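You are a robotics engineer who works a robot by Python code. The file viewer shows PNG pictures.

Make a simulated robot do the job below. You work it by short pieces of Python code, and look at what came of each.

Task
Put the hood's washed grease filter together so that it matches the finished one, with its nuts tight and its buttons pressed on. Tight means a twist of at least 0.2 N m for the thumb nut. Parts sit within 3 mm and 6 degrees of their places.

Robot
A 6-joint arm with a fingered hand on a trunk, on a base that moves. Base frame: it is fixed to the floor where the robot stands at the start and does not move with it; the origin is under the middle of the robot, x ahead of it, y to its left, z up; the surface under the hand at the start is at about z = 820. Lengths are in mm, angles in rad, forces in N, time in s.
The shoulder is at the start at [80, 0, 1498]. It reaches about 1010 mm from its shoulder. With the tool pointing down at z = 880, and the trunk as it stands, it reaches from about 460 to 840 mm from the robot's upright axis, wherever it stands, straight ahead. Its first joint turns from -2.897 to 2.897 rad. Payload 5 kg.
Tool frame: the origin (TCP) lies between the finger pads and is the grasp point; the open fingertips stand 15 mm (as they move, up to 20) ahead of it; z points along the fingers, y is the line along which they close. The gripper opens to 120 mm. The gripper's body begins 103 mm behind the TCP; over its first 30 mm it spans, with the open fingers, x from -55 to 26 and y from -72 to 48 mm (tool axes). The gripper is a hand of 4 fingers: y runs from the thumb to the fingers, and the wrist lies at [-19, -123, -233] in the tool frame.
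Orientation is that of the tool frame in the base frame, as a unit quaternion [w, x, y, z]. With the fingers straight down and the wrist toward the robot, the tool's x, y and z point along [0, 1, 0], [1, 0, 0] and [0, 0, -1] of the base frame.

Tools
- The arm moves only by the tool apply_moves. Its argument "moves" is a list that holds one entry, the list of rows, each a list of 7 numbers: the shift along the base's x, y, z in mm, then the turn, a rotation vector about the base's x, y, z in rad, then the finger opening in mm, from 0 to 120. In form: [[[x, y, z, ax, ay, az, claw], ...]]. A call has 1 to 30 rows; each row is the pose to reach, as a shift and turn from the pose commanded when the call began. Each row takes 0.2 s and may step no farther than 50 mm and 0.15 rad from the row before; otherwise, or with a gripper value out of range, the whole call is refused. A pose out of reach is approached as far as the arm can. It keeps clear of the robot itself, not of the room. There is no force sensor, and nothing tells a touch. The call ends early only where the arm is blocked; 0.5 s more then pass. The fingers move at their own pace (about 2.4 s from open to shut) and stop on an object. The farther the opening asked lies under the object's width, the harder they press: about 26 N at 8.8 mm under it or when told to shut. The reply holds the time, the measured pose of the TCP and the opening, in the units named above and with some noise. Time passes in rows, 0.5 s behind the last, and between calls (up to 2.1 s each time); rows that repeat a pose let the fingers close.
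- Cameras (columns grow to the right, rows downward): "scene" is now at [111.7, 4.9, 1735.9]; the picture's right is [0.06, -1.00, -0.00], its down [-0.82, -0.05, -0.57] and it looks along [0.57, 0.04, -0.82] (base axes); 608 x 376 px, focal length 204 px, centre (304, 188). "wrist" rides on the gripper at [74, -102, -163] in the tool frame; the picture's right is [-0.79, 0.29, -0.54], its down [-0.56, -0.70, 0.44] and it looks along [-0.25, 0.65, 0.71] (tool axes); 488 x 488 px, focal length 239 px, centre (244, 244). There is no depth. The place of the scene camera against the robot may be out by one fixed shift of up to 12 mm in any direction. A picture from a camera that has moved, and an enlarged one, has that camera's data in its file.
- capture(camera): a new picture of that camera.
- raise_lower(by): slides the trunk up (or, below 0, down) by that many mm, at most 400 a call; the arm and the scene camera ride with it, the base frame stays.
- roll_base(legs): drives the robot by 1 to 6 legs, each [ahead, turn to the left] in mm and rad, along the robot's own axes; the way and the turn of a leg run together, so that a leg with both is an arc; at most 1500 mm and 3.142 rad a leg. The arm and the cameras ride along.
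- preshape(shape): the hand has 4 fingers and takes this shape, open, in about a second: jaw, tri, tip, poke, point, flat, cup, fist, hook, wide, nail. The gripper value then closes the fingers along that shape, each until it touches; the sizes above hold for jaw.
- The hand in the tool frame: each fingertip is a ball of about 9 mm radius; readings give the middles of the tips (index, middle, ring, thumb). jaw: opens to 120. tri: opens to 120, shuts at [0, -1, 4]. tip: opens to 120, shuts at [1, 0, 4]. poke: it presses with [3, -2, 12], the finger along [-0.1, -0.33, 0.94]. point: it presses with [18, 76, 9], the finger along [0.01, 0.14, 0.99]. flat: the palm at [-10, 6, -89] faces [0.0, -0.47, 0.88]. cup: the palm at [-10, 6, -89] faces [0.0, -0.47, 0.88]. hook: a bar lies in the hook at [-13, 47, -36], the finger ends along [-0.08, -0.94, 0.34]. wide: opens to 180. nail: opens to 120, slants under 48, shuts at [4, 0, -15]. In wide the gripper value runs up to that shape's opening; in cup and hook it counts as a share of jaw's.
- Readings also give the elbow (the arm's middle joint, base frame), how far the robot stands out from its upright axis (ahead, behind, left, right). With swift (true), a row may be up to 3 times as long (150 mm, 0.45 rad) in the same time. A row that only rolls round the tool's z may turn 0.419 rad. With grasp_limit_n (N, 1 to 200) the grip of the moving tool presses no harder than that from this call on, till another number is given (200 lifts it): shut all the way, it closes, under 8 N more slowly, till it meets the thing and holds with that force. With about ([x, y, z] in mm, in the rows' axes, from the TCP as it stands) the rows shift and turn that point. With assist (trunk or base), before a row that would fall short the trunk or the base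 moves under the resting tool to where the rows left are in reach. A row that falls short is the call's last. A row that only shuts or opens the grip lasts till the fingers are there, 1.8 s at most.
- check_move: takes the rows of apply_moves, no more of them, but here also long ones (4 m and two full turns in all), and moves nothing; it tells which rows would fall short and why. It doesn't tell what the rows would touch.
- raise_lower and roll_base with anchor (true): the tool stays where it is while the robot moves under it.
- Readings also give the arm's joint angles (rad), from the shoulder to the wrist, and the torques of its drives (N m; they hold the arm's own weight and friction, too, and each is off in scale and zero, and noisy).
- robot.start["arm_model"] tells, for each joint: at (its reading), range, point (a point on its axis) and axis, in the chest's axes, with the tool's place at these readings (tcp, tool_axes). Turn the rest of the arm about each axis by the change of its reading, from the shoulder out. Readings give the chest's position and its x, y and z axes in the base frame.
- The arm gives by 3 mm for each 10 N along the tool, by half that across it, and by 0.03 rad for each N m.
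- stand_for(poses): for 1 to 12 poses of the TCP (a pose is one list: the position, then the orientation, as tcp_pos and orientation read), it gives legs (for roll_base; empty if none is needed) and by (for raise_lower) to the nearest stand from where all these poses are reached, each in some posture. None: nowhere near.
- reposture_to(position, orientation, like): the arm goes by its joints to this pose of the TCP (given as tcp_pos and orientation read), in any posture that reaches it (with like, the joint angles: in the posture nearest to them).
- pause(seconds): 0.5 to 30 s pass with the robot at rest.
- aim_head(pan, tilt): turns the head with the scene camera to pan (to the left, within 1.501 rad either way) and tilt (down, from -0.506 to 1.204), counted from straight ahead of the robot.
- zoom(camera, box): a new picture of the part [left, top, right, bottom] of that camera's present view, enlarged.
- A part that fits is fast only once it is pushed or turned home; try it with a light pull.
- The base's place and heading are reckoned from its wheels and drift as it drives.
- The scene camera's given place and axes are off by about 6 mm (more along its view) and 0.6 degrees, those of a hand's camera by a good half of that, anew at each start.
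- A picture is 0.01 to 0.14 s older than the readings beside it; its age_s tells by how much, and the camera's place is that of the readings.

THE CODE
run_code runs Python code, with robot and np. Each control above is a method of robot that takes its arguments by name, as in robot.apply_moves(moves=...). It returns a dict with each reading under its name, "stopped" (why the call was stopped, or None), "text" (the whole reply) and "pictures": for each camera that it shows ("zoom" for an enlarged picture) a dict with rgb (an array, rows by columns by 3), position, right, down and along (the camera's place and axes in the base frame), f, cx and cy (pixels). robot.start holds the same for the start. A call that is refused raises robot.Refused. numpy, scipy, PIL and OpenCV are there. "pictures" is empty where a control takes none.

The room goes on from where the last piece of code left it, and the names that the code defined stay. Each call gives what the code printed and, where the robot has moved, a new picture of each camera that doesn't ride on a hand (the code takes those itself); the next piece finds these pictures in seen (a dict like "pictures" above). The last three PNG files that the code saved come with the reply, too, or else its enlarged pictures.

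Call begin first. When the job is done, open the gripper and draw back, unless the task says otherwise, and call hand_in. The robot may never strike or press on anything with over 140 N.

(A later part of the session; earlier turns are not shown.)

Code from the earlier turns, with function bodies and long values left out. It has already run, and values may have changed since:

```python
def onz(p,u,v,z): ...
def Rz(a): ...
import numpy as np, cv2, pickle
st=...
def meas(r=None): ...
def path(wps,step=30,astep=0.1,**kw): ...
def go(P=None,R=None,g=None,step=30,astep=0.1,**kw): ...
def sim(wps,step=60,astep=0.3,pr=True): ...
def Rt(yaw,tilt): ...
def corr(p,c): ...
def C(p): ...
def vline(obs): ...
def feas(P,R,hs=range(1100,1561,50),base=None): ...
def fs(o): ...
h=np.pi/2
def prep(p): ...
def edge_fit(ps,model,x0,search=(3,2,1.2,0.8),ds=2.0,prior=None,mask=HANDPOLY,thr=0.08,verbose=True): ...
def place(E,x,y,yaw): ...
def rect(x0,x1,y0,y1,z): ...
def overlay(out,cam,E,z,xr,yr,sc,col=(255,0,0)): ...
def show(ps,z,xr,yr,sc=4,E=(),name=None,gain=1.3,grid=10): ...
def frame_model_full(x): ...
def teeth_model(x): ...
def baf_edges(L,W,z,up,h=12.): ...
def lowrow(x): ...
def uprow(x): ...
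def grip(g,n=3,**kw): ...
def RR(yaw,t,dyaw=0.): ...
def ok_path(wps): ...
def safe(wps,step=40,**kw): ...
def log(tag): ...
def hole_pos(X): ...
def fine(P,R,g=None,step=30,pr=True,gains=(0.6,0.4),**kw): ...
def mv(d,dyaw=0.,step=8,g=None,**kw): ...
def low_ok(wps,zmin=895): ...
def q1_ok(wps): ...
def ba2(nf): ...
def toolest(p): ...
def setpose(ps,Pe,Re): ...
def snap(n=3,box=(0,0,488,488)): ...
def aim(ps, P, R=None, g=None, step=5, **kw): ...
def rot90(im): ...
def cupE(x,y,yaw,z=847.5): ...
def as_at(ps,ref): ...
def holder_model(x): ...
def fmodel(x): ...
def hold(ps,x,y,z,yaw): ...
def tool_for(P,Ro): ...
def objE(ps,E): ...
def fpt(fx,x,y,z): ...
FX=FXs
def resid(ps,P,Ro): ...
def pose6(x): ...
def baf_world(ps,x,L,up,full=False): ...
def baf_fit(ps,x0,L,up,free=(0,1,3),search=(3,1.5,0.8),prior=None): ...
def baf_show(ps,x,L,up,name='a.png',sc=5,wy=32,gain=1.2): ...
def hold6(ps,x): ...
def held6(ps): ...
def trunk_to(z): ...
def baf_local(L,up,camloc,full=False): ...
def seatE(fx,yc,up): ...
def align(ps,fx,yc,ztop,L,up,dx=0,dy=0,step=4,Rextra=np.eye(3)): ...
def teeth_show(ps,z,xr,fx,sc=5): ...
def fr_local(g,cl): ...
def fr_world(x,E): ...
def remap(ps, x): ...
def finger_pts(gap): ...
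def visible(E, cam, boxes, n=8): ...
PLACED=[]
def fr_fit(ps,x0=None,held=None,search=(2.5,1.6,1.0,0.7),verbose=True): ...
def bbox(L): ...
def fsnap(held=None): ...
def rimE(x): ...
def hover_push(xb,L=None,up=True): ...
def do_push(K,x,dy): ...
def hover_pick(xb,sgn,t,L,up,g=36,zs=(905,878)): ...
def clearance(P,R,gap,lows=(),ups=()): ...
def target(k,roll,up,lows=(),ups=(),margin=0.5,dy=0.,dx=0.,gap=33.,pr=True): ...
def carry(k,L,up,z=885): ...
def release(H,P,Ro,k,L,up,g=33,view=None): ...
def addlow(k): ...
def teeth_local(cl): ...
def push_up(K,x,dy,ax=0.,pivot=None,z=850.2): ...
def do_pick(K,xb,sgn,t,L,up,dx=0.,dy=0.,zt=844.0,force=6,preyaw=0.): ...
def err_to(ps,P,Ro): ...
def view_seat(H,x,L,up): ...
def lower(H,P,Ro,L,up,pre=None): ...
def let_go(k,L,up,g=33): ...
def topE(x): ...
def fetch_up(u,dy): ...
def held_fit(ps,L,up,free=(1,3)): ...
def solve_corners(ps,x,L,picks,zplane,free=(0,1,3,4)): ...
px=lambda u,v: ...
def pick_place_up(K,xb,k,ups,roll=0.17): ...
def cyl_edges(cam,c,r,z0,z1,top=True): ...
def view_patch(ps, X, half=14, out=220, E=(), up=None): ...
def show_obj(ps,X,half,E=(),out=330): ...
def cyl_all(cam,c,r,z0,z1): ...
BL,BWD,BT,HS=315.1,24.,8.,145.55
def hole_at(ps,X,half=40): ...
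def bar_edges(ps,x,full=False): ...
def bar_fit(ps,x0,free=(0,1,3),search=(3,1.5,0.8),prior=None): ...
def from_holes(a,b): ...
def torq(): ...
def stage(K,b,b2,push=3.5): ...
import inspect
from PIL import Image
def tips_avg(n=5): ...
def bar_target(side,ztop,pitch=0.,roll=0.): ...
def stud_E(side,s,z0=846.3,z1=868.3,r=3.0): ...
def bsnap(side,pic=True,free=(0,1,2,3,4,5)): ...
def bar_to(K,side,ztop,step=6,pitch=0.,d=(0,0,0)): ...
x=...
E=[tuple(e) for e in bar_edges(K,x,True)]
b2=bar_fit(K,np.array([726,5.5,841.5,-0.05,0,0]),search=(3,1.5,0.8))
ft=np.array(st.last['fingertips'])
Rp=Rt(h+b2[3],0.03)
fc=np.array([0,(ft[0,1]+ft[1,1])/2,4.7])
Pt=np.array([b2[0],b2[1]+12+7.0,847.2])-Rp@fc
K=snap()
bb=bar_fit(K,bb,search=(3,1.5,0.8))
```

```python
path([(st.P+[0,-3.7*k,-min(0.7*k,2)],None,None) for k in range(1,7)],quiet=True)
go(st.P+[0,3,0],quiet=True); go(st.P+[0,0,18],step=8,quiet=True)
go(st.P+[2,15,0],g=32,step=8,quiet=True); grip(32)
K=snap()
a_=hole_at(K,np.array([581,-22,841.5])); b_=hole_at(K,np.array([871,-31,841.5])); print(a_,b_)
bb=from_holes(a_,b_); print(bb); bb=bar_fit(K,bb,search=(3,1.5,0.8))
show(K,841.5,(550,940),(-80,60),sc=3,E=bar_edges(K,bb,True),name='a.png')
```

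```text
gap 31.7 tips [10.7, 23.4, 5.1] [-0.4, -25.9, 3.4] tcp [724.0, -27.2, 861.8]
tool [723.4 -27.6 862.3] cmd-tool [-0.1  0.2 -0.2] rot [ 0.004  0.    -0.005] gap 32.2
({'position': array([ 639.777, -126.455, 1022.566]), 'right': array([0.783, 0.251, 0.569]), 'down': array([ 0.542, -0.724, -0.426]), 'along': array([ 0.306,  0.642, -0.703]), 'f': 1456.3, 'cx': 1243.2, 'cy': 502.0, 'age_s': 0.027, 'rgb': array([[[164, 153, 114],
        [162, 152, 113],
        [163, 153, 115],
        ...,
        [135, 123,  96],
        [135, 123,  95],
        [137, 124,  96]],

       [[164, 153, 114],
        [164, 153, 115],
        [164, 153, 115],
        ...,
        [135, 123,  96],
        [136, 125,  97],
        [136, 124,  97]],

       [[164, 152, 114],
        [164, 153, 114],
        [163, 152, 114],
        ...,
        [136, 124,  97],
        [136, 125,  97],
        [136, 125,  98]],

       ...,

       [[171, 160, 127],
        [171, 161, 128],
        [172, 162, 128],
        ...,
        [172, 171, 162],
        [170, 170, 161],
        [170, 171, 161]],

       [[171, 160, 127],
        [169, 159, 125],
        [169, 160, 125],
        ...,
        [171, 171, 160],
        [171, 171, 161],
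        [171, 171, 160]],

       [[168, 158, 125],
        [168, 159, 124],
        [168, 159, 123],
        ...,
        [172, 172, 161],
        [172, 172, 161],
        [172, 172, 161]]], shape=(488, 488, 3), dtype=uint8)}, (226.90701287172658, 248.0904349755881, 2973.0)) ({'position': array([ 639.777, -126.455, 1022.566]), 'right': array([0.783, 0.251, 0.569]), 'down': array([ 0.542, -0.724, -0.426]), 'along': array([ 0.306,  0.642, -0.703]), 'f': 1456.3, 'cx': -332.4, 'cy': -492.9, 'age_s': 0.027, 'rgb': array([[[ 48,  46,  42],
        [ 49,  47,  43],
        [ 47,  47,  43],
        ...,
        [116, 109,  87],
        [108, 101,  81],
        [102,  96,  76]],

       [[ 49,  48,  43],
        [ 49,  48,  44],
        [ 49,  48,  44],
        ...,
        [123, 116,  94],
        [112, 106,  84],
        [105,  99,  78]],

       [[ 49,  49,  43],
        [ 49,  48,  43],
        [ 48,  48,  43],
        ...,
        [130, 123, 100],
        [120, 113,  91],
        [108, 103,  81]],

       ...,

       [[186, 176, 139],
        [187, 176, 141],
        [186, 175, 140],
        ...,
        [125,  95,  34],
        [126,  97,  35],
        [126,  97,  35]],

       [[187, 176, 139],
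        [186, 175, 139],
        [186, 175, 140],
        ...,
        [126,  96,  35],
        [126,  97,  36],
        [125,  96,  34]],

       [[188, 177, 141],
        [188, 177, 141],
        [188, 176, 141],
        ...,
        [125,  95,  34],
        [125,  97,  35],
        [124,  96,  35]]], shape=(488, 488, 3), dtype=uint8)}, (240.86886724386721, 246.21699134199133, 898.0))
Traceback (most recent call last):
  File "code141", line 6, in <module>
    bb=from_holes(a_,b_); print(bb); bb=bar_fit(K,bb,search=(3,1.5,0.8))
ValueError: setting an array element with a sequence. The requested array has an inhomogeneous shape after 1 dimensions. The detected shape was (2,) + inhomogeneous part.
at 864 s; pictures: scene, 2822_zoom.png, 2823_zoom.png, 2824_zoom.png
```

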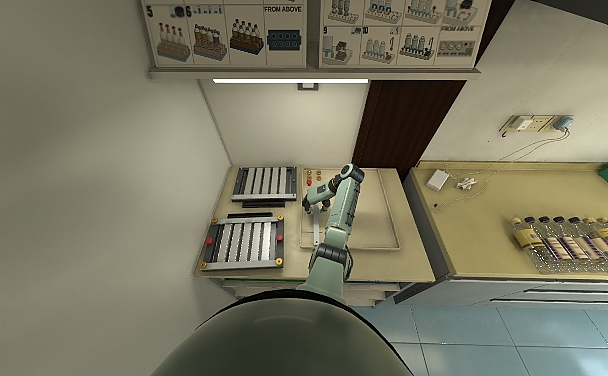

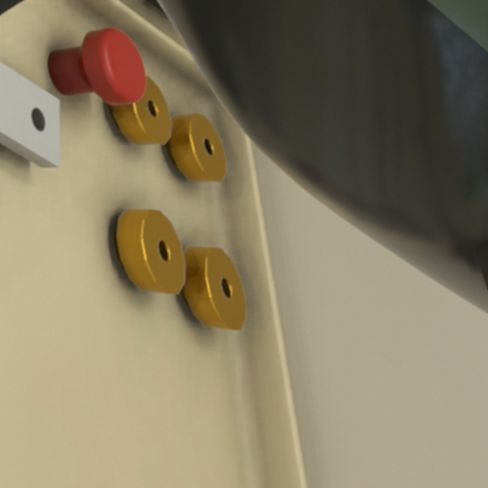

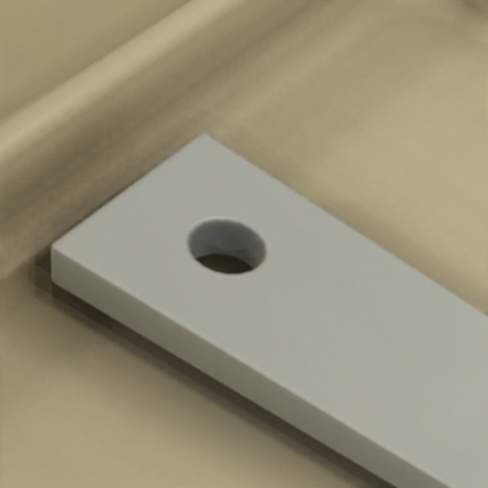

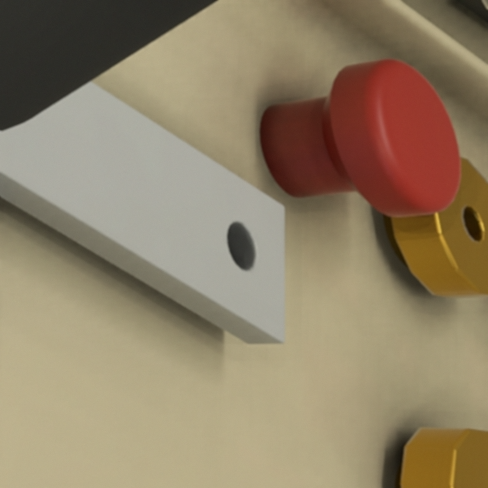

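```python
A_=onz(a_[0],a_[1][0],a_[1][1],841.5) if len(inspect.signature(onz).parameters)>=4 else onz(a_[0],a_[1][:2],841.5)
B_=onz(b_[0],b_[1][0],b_[1][1],841.5) if len(inspect.signature(onz).parameters)>=4 else onz(b_[0],b_[1][:2],841.5)
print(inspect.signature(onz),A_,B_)
bb=np.array([*((A_+B_)/2),np.arctan2(B_[1]-A_[1],B_[0]-A_[0]),0,0]); bb=bar_fit(K,bb,search=(3,1.5,0.8))
show(K,841.5,(550,940),(-80,60),sc=3,E=bar_edges(K,bb,True),name='a.png')
```

```text
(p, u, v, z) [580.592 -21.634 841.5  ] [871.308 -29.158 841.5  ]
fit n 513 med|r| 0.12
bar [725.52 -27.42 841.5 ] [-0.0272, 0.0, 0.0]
at 864 s; pictures: a.png
```

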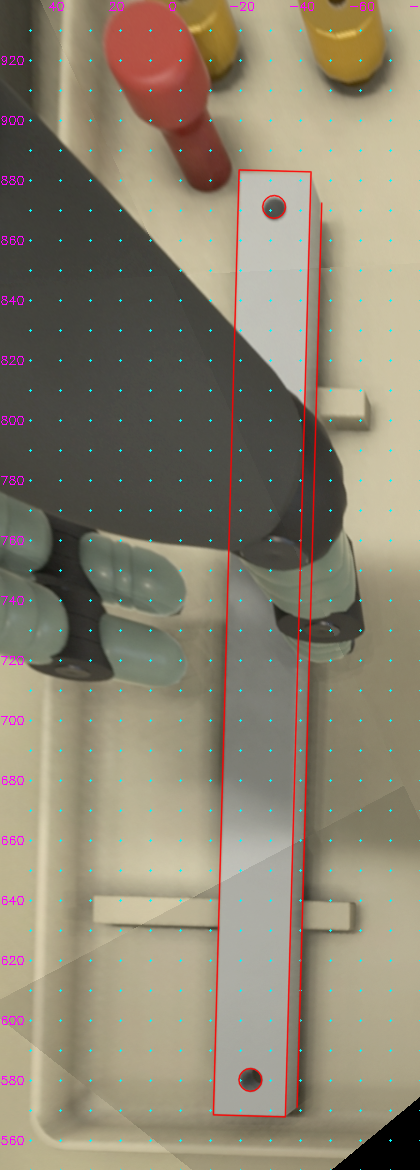

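```python
Rp=Rt(h+bb[3],0.04)
aim(K,np.array([bb[0],bb[1],852]),Rp,step=6)
aim(K,np.array([bb[0],bb[1],843.0]),Rp,step=3)
K=snap(); bb=bar_fit(K,bb,search=(3,1.5,0.8))
dz=K[0]['tool'][0][2]-843.0
print(K[0]['tool'][0]-bb[:3])
if abs(dz)<1.5:
    aim(K,np.array([bb[0],bb[1],842.6]),Rp,step=3)
    grip(0,grasp_limit_n=12)
    go(st.P+[0,0,12],step=4,quiet=True)
    K=snap(); x=bb.copy(); x[2]=K[0]['tool'][0][2]-2.5
    x=bar_fit(K,x,free=(0,1,2,3,4),search=(4,2,0.8)); x=bar_fit(K,x,free=(0,1,2,3,4,5),search=(1.2,0.8)); hold6(K,x)
    show(K,x[2],(550,940),(-80,60),sc=3,E=bar_edges(K,x,True),name='a.png')
```

```text
tool [725.3 -27.8 844.4] cmd-tool [ 0.2  0.6 -1.5] rot [ 0.003 -0.007 -0.003] gap 32.2
fit n 533 med|r| 0.11
bar [725.18 -27.37 841.5 ] [-0.0293, 0.0, 0.0]
[ 0.07  -0.415  2.853]
gap 20.9 tips [11.6, 17.9, 3.6] [0.4, -19.8, 3.1] tcp [726.4, -27.6, 840.8]
tool [726.  -27.1 853.8] cmd-tool [-0.7  0.3 -0.7] rot [ 0.007 -0.007 -0.   ] gap 20.9
fit n 523 med|r| 0.07
bar [724.69 -26.97 852.04] [-0.0463, -0.0135, 0.0]
fit n 526 med|r| 0.09
bar [724.74 -27.01 852.12] [-0.046, -0.013, -0.0045]
at 869 s; pictures: scene, a.png
```

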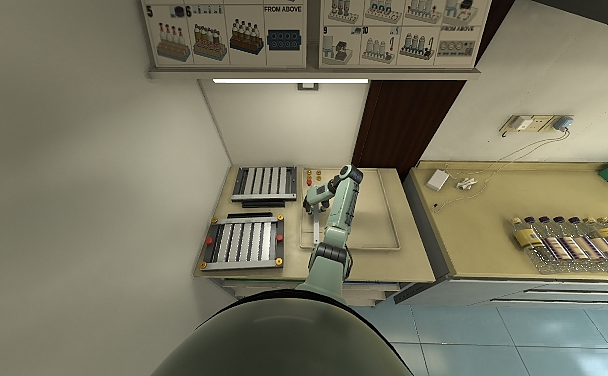

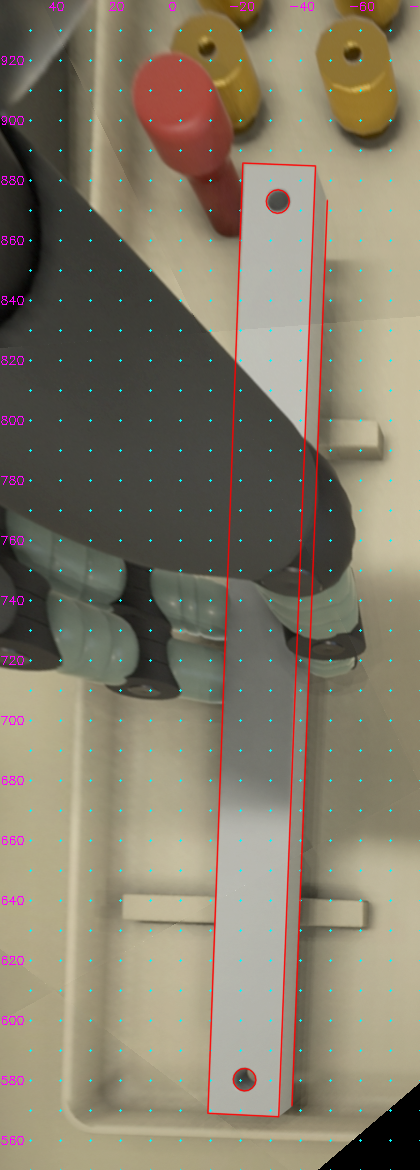

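```python
go(st.P+[0,0,80],step=20,quiet=True)
safe([(np.array([760,60,945.]),Rt(0.9,0.04),None),(np.array([830,226,935.]),Rt(0.02,0.04),None)],step=30)
trunk_to(1340)
safe([(np.array([900,226,930.]),None,None)],step=30) if False else go(np.array([900,226,930.]),step=25,quiet=True)
trunk_to(1240)
K=snap(); x=bar_fit(K,held6(K),free=(0,1,2,3,4,5),search=(3,1.5,0.8)); hold6(K,x)
Pb,Rb=bar_target(1,900); Pt,Rt_=tool_for(Pb,Rb); print(Pt,np.round(Rt_,3))
sim([(Pt,Rt_,None),(Pt-[0,0,38],Rt_,None)])
Image.fromarray(K[0]['rgb']).resize((976,976)).save('w.png')
```

```text
chest [101.6, 41.1, 1339.5] None
chest [100.4, 40.6, 1244.5] None
tool [901.1 224.1 930.9] cmd-tool [0.2 0.7 1.3] rot [ 0.    -0.002  0.005] gap 20.9
fit n 512 med|r| 0.06
bar [900.99 225.26 929.12] [-1.5694, 0.0259, 0.0305]
[1008.326  226.049  901.788] [[-0.028  1.     0.006]
 [ 0.999  0.028 -0.021]
 [-0.022  0.005 -1.   ]]
[955. 225. 917.] [-0.25  0.92  0.    1.12 -0.15 -1.39  0.2 ] 0.0 elb [ 517.  126. 1028.] wr [ 827.  205. 1147.]
[1008.  226.  902.] [-0.23  1.12  0.    0.66 -0.15 -1.15  0.22] 0.0 elb [ 553.  129. 1102.] wr [ 885.  208. 1134.]
[1008.  226.  864.] [-0.23  1.11  0.    0.57 -0.16 -1.05  0.23] 0.0 elb [ 552.  129. 1098.] wr [ 885.  208. 1096.]
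at 880 s; pictures: scene, w.png
```

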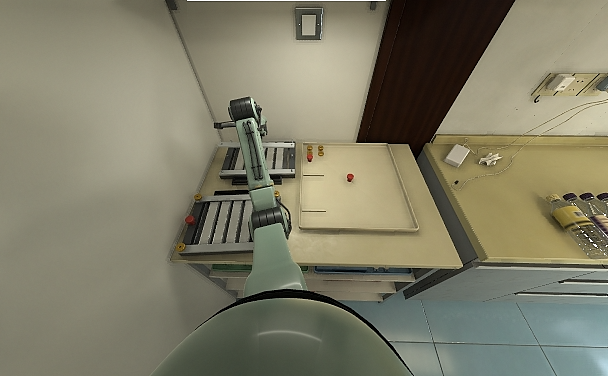

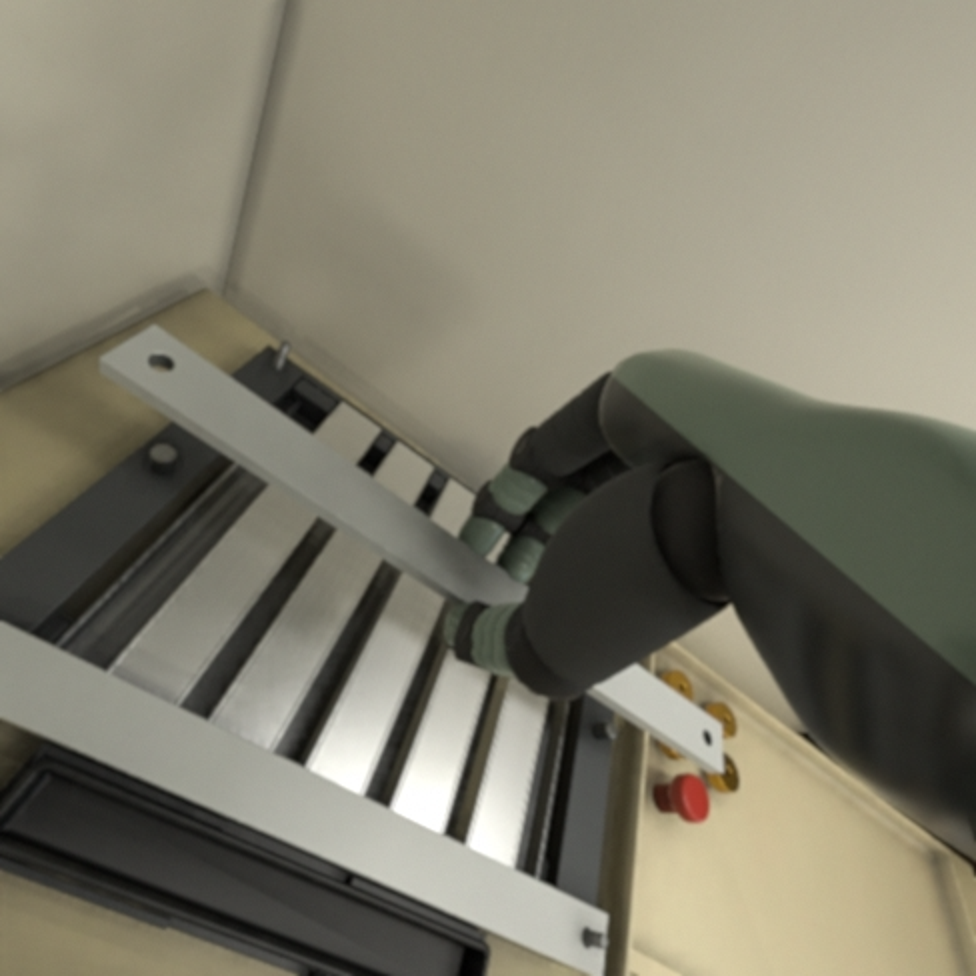

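```python
def bar_to(K,side,ztop,step=6,pitch=0.,d=(0,0,0),roll=0.):
    Pb,Rb=bar_target(side,ztop,pitch,roll); Pt,Rt_=tool_for(Pb+np.array(d,float),Rb); aim(K,Pt,Rt_,step=step)
Pb,Rb=bar_target(1,901,0,0.02); Pt,Rt_=tool_for(Pb,Rb); print(np.round(Rt_,3))
go(Pt+[-20,0,5],Rt_,step=20,quiet=True); go(Pt,step=8)
K,x,o=bsnap(1)
```

```text
[[-0.027  0.999  0.026]
 [ 0.999  0.028 -0.021]
 [-0.022  0.025 -0.999]]
t 882.4 tcp [1005.9  227.   900.9] err [-2.391  0.951 -1.891] rot [ 0.005  0.006 -0.002] gap 18.8 q [-0.234, 1.086, 0.0, 0.73, -0.159, -1.168, 0.218] elb [549.1, 130.4, 1091.9] stop None
tool [1006.1  227.   900.9] cmd-tool [ 2.2 -1.   1.9] rot [-0.002 -0.005  0.002] gap 18.8
fit n 678 med|r| 0.02
frame [910.571 226.928  -1.748   0.009   0.      0.   ]
fit n 465 med|r| 0.05
bar [1006.14  227.34  900.28] [-1.5566, 0.0122, 0.029]
hole bottom - stud top: L [-2.83  0.29 25.76] R [-0.83  0.33 22.22]
at 883 s; pictures: scene, a.png
```

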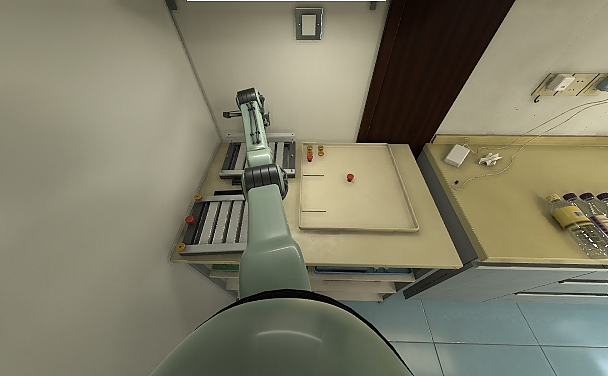

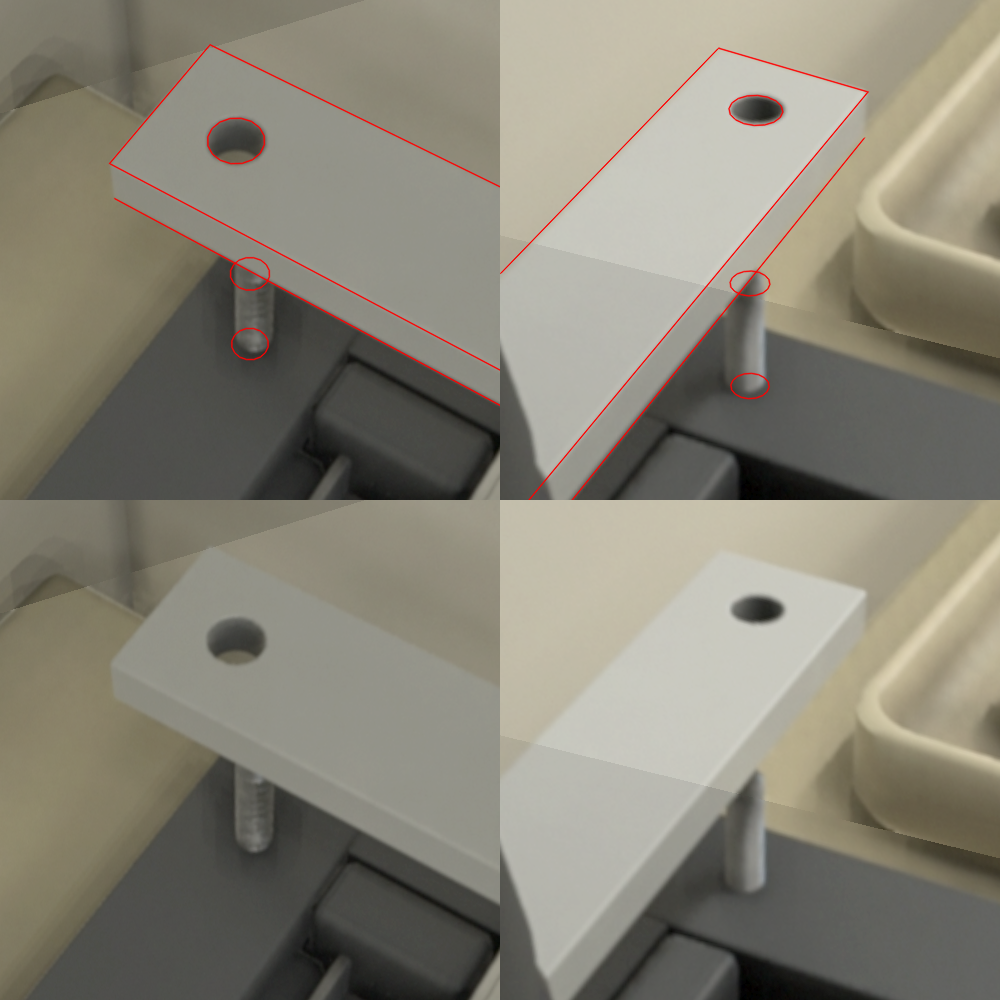

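```python
bar_to(K,1,881,d=(0.9,0,0),roll=0.025)
K,x,o=bsnap(1)
```

```text
tool [1010.8  225.6  880.8] cmd-tool [0.4 0.2 2.7] rot [0.005 0.    0.006] gap 18.8
fit n 623 med|r| 0.11
frame [909.211 225.837  -1.782   0.008   0.     -0.001]
fit n 497 med|r| 0.06
bar [1012.32  227.08  880.07] [-1.5673, -0.0075, 0.0315]
hole bottom - stud top: L [ 4.92 -0.11  2.68] R [ 3.82 -0.11  4.86]
at 885 s; pictures: scene, a.png
```

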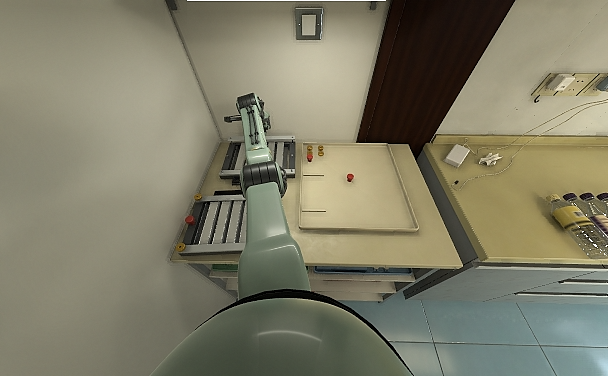

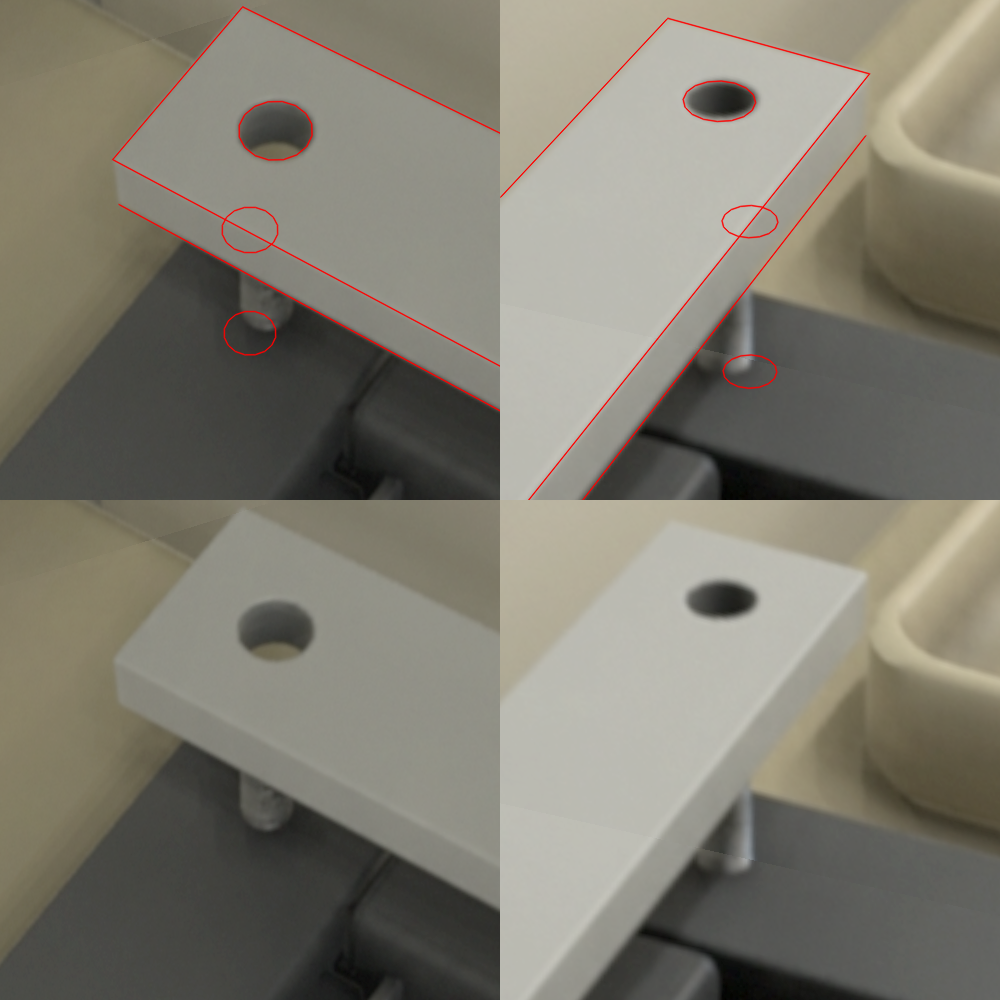

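```python
def bsnap2(side,dxy=(0,0)):
    K=snap(); x=bar_fit(K,held6(K),free=(0,1,2,3,4,5),search=(3,1.5,0.8)); hold6(K,x)
    P,Ro=pose6(x); ims=[]
    for s in (1,-1):
        ht=P+Ro@np.array([-s*HS,0,0]); hb=P+Ro@np.array([-s*HS,0,-8])
        print('hole bottom',np.round(hb,1))
        E=[]
        for z in (844.8,):
            a=np.linspace(0,2*np.pi,25); pts=np.c_[hb[0]+3*np.cos(a),hb[1]+3*np.sin(a),np.full(25,z)]
            E+=[(pts[i],pts[i+1]) for i in range(24)]
        c=np.array([hb[0],hb[1],(845+ht[2])/2])
        ims.append(np.vstack([view_patch(K,c,half=18,out=540,E=E),view_patch(K,c,half=18,out=540)]))
    Image.fromarray(np.hstack(ims)).save('a.png')
    return K,x
go(st.P+[-1.0,0,-2.0],Rz(0.002)@st.R,quiet=True)
K,x=bsnap2(1)
```

```text
tool [1008.7  225.9  880. ] cmd-tool [ 1.6 -0.   1.6] rot [0.004 0.    0.008] gap 18.8
fit n 517 med|r| 0.05
bar [1008.79  226.95  877.37] [-1.5673, -0.0083, 0.0312]
hole bottom [1008.5  372.4  868.2]
hole bottom [1009.6   81.3  870.6]
at 886 s; pictures: scene, a.png
```

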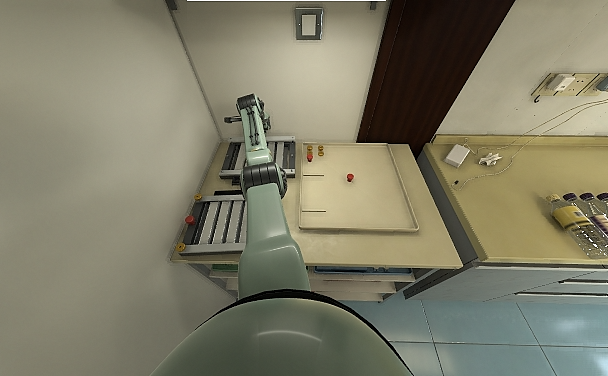

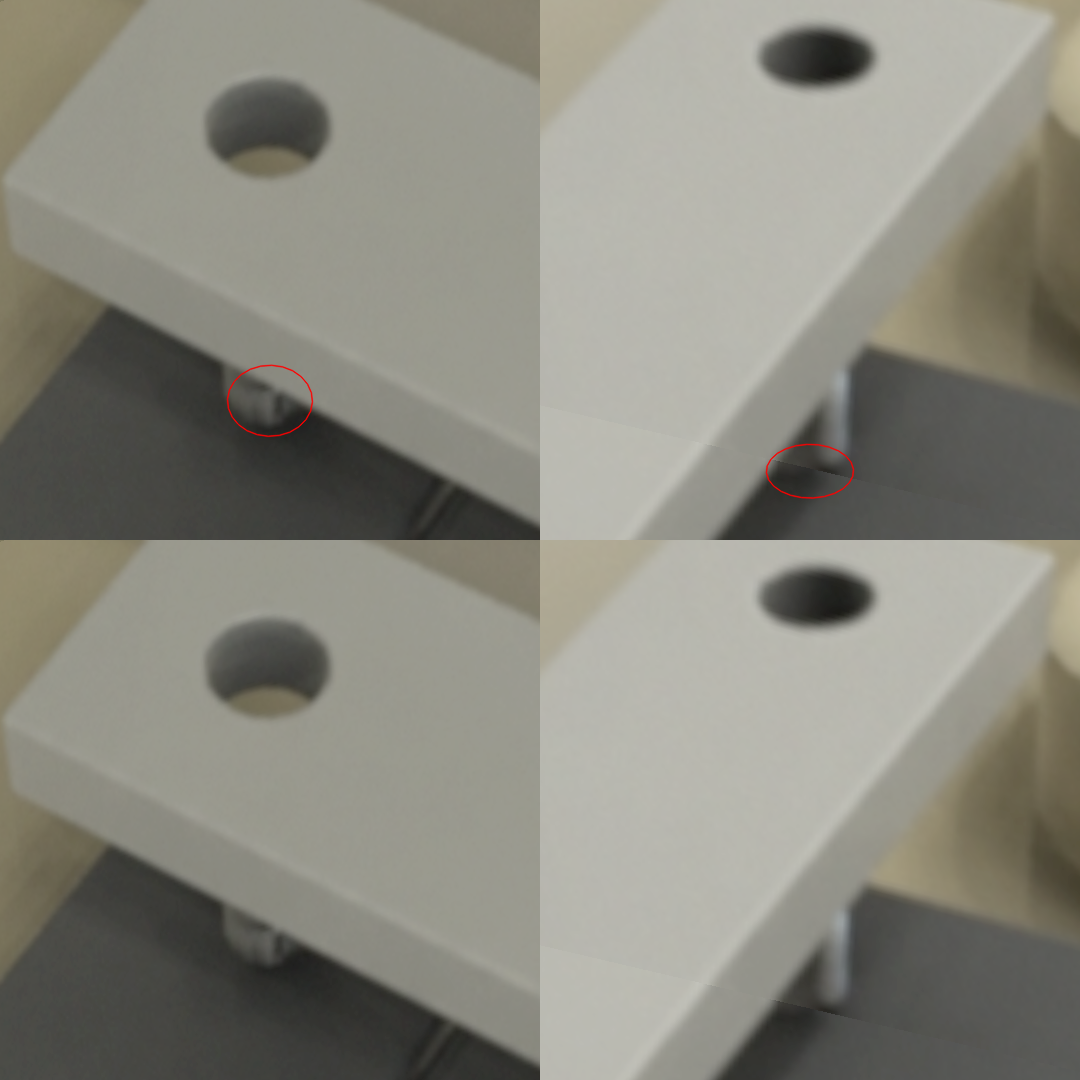

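```python
go(st.P+[0,0,-5.0],step=1.25,quiet=True)
K,x=bsnap2(1)
```

```text
tool [1009.5  225.   875.2] cmd-tool [0.7 0.8 1.4] rot [ 0.004 -0.001  0.008] gap 18.8
fit n 529 med|r| 0.05
bar [1009.64  226.62  872.46] [-1.5728, -0.0047, 0.0308]
hole bottom [1010.2  372.1  863.8]
hole bottom [1009.6   81.   865.1]
at 888 s; pictures: scene, a.png
```

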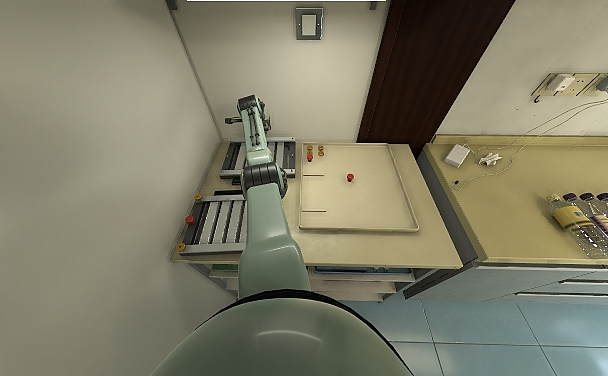

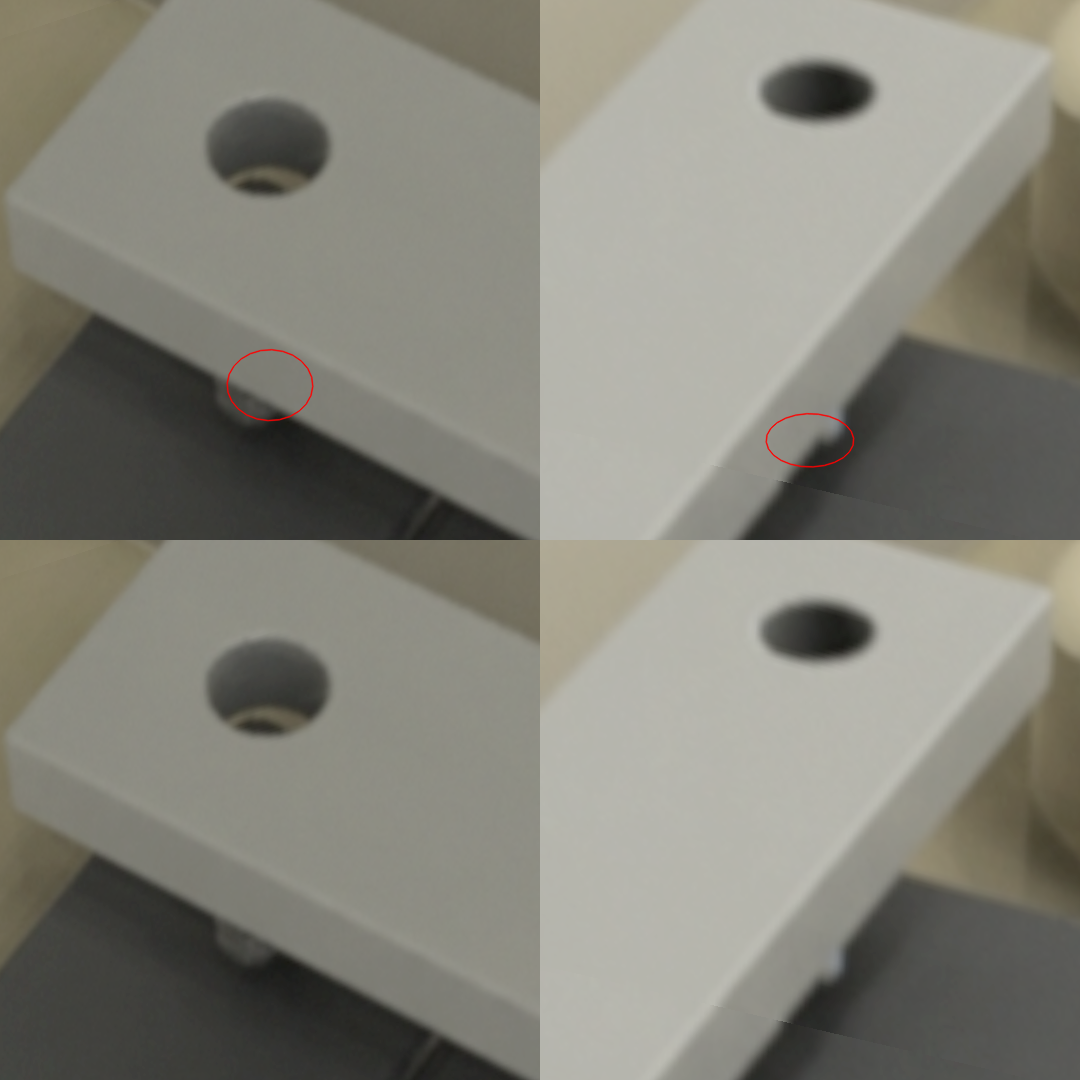

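```python
go(st.P+[-0.3,0,-6.0],step=1.5,quiet=True)
K,x=bsnap2(1)
```

```text
tool [1009.1  225.5  870.5] cmd-tool [ 0.8  0.3 -0. ] rot [ 0.004 -0.     0.007] gap 18.8
fit n 531 med|r| 0.06
bar [1009.24  227.21  868.01] [-1.5709, -0.0104, 0.0324]
hole bottom [1009.5  372.7  858.5]
hole bottom [1009.5   81.6  861.5]
at 890 s; pictures: scene, a.png
```

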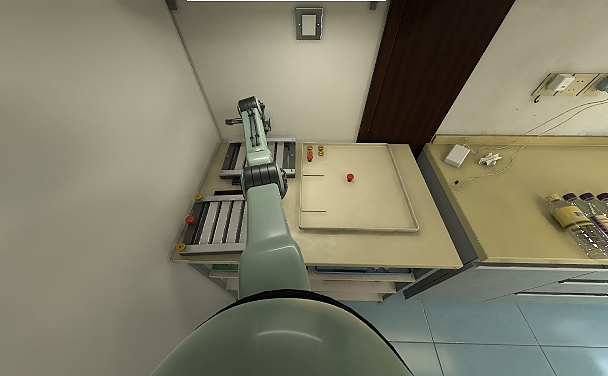

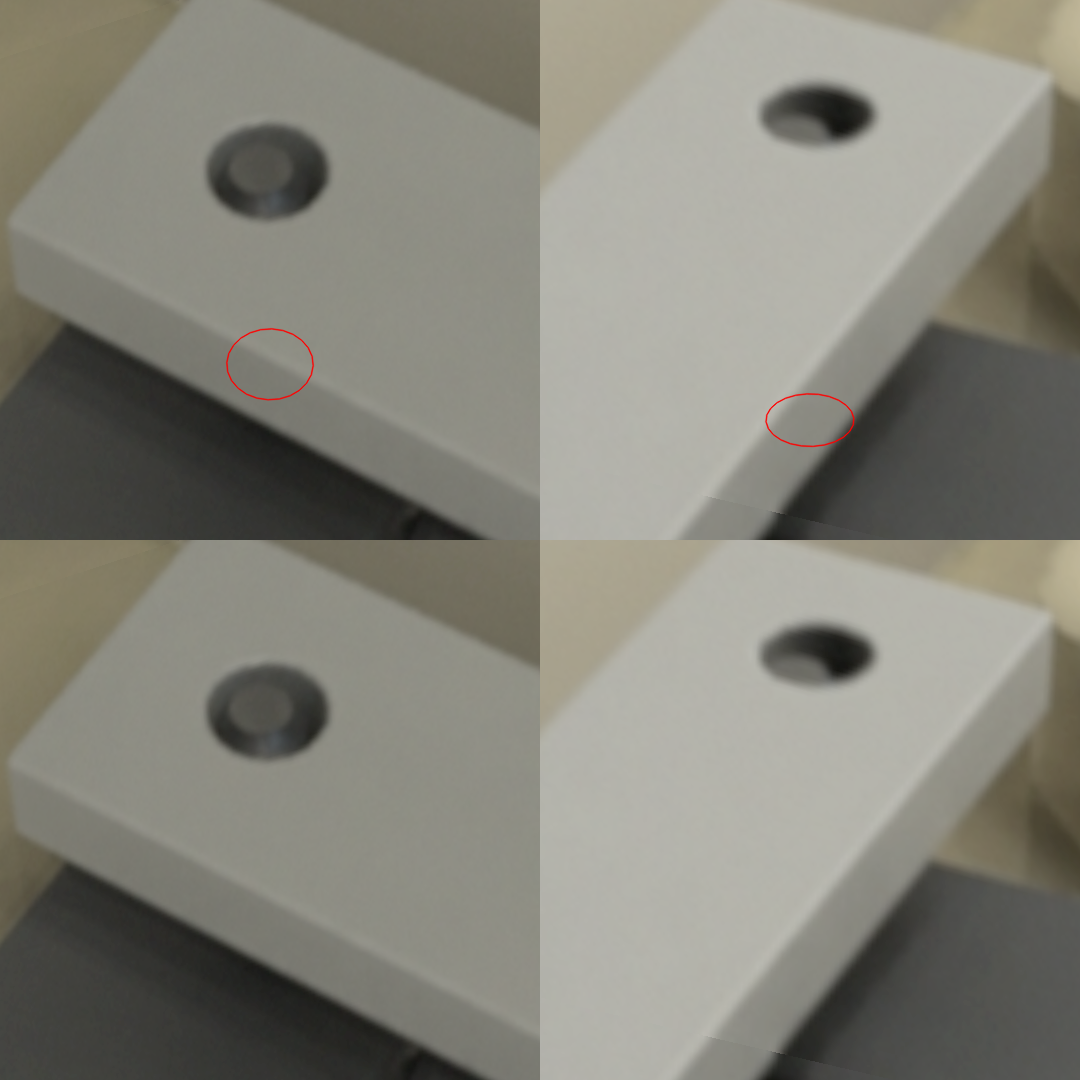

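```python
go(st.P+[0,0,-6.0],step=1.5,quiet=True)
grip(36); go(st.P+[0,0,25],step=8,quiet=True); go(st.P+[-70,0,15],step=20,quiet=True)
PLACED.append((np.array([97.6,0,0.]),np.eye(3),(-12.5,-BL/2-.5,847),(12.5,BL/2+.5,857.2)))
K=snap()
xs=[]
for side in (1,-1):
    x=bar_fit(K,np.array([*fpt(FX,side*97.6+1,0,855.6),FX[2]-h,0,0]),free=(0,1,2,3,4),search=(2.5,1.2,0.8)); xs.append(x)
E=[tuple(e) for x in xs for e in bar_edges(K,x,True)]
Image.fromarray(np.vstack([np.hstack([view_patch(K,fpt(FX,side*97.6,s*145.55,856),half=25,out=450,E=E) for s in (1,-1)]) for side in (1,-1)])).save('a.png')
Image.fromarray(K[0]['rgb']).resize((976,976)).save('w.png')
```

```text
gap 35.4 tips [10.6, 26.7, 4.6] [-0.1, -27.5, 4.8] tcp [1009.8, 225.6, 862.8]
tool [938.5 224.5 902.8] cmd-tool [1.4 1.4 1.7] rot [ 0.004 -0.001  0.007] gap 35.7
fit n 323 med|r| 0.06
bar [1009.21  226.86  855.25] [-1.573, -0.0156, 0.0]
fit n 149 med|r| 0.1
bar [813.86 225.72 855.91] [-1.5584, -0.0047, 0.0]
at 896 s; pictures: scene, a.png, w.png
```

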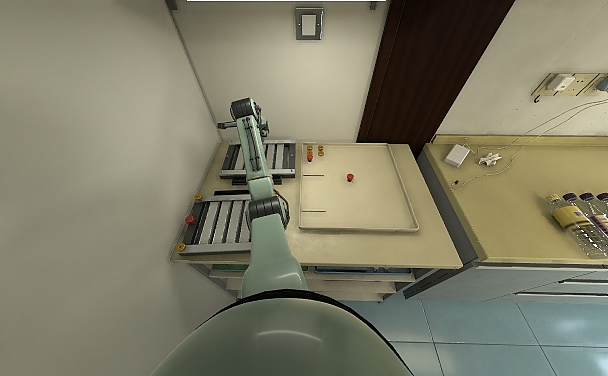

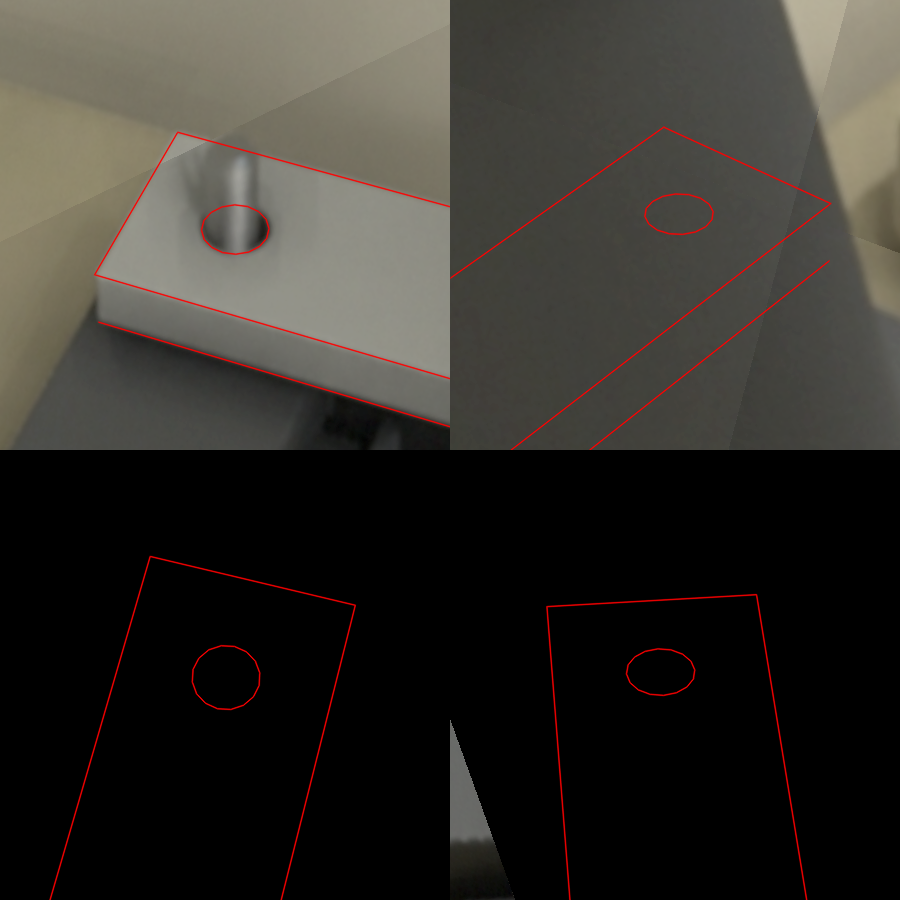

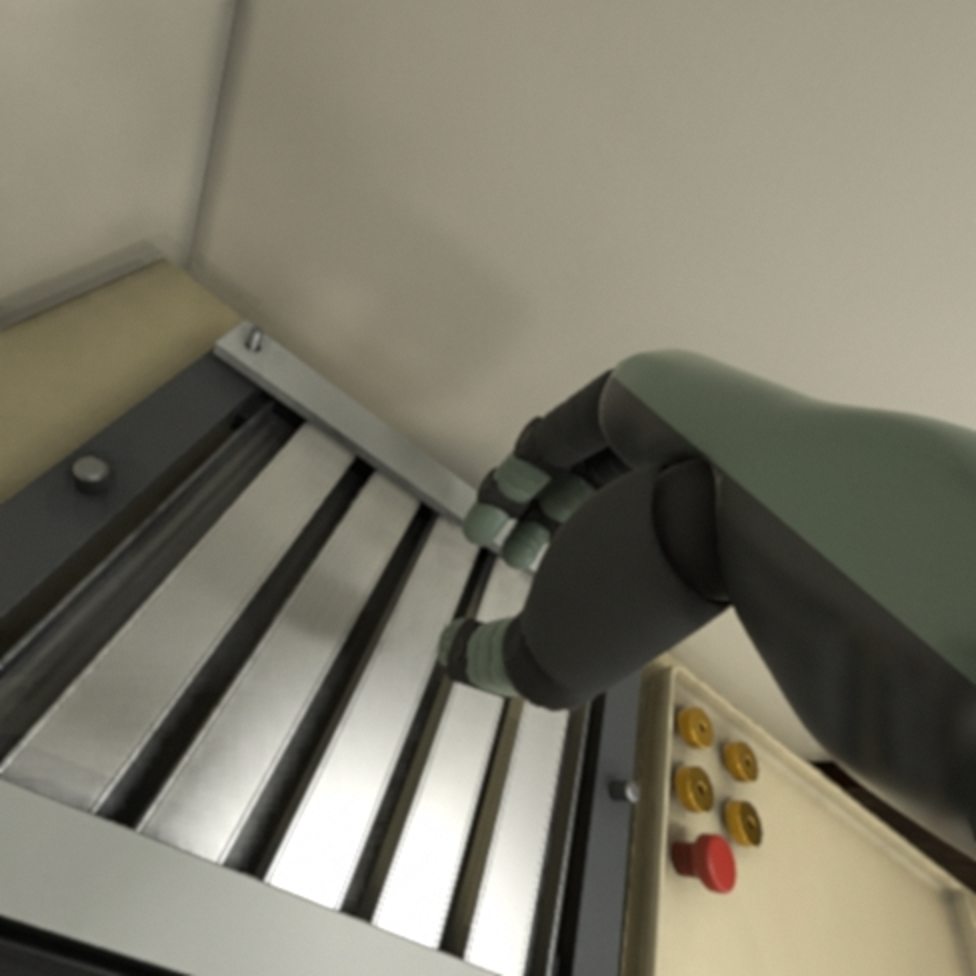

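```python
print([ (j['range']) for j in robot.start['arm_model']['joints']] if 'joints' in robot.start['arm_model'] else robot.start['arm_model'].keys())
go(st.P+[-20,0,25],quiet=True)
wps=[(np.array([915,90,930.]),Rt(-0.4,0.04),44),(np.array([935,-53,900.]),Rt(-1.2,0.04),44)]
sim(wps); safe(wps,step=30)
K=snap()
Image.fromarray(K[0]['rgb']).resize((976,976)).save('w.png')
show(K,841.6,(870,1060),(-110,60),sc=5,name='a.png')
```

```text
dict_keys(['at', 'range', 'point', 'axis', 'slides', 'tcp', 'tool_axes'])
[918. 181. 930.] [-0.22  0.82  0.    1.38 -0.22 -1.55  0.27] 0.0 elb [496. 114. 993.] wr [ 788.  181. 1159.]
[917. 135. 930.] [-0.17  0.8   0.    1.42 -0.27 -1.58  0.34] 0.0 elb [494.  98. 987.] wr [ 785.  150. 1159.]
[915.  90. 930.] [-0.13  0.78  0.    1.44 -0.31 -1.6   0.42] 0.0 elb [494.  83. 983.] wr [ 785.  120. 1158.]
[922.  42. 920.] [-0.09  0.81  0.    1.35 -0.43 -1.62  0.63] 0.0 elb [501.  74. 991.] wr [ 804.  103. 1148.]
[928.  -5. 910.] [-0.06  0.86  0.    1.22 -0.53 -1.64  0.85] 0.0 elb [ 515.   63. 1008.] wr [ 830.   82. 1139.]
[935. -53. 900.] [-0.02  0.95  0.    1.01 -0.6  -1.65  1.08] 0.0 elb [ 534.   49. 1037.] wr [ 863.   55. 1130.]
tool [932.4 -51.3 897.3] cmd-tool [ 2.6 -1.7  2.7] rot [ 0.001 -0.005  0.002] gap 41.9
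at 901 s; pictures: scene, w.png, a.png
```

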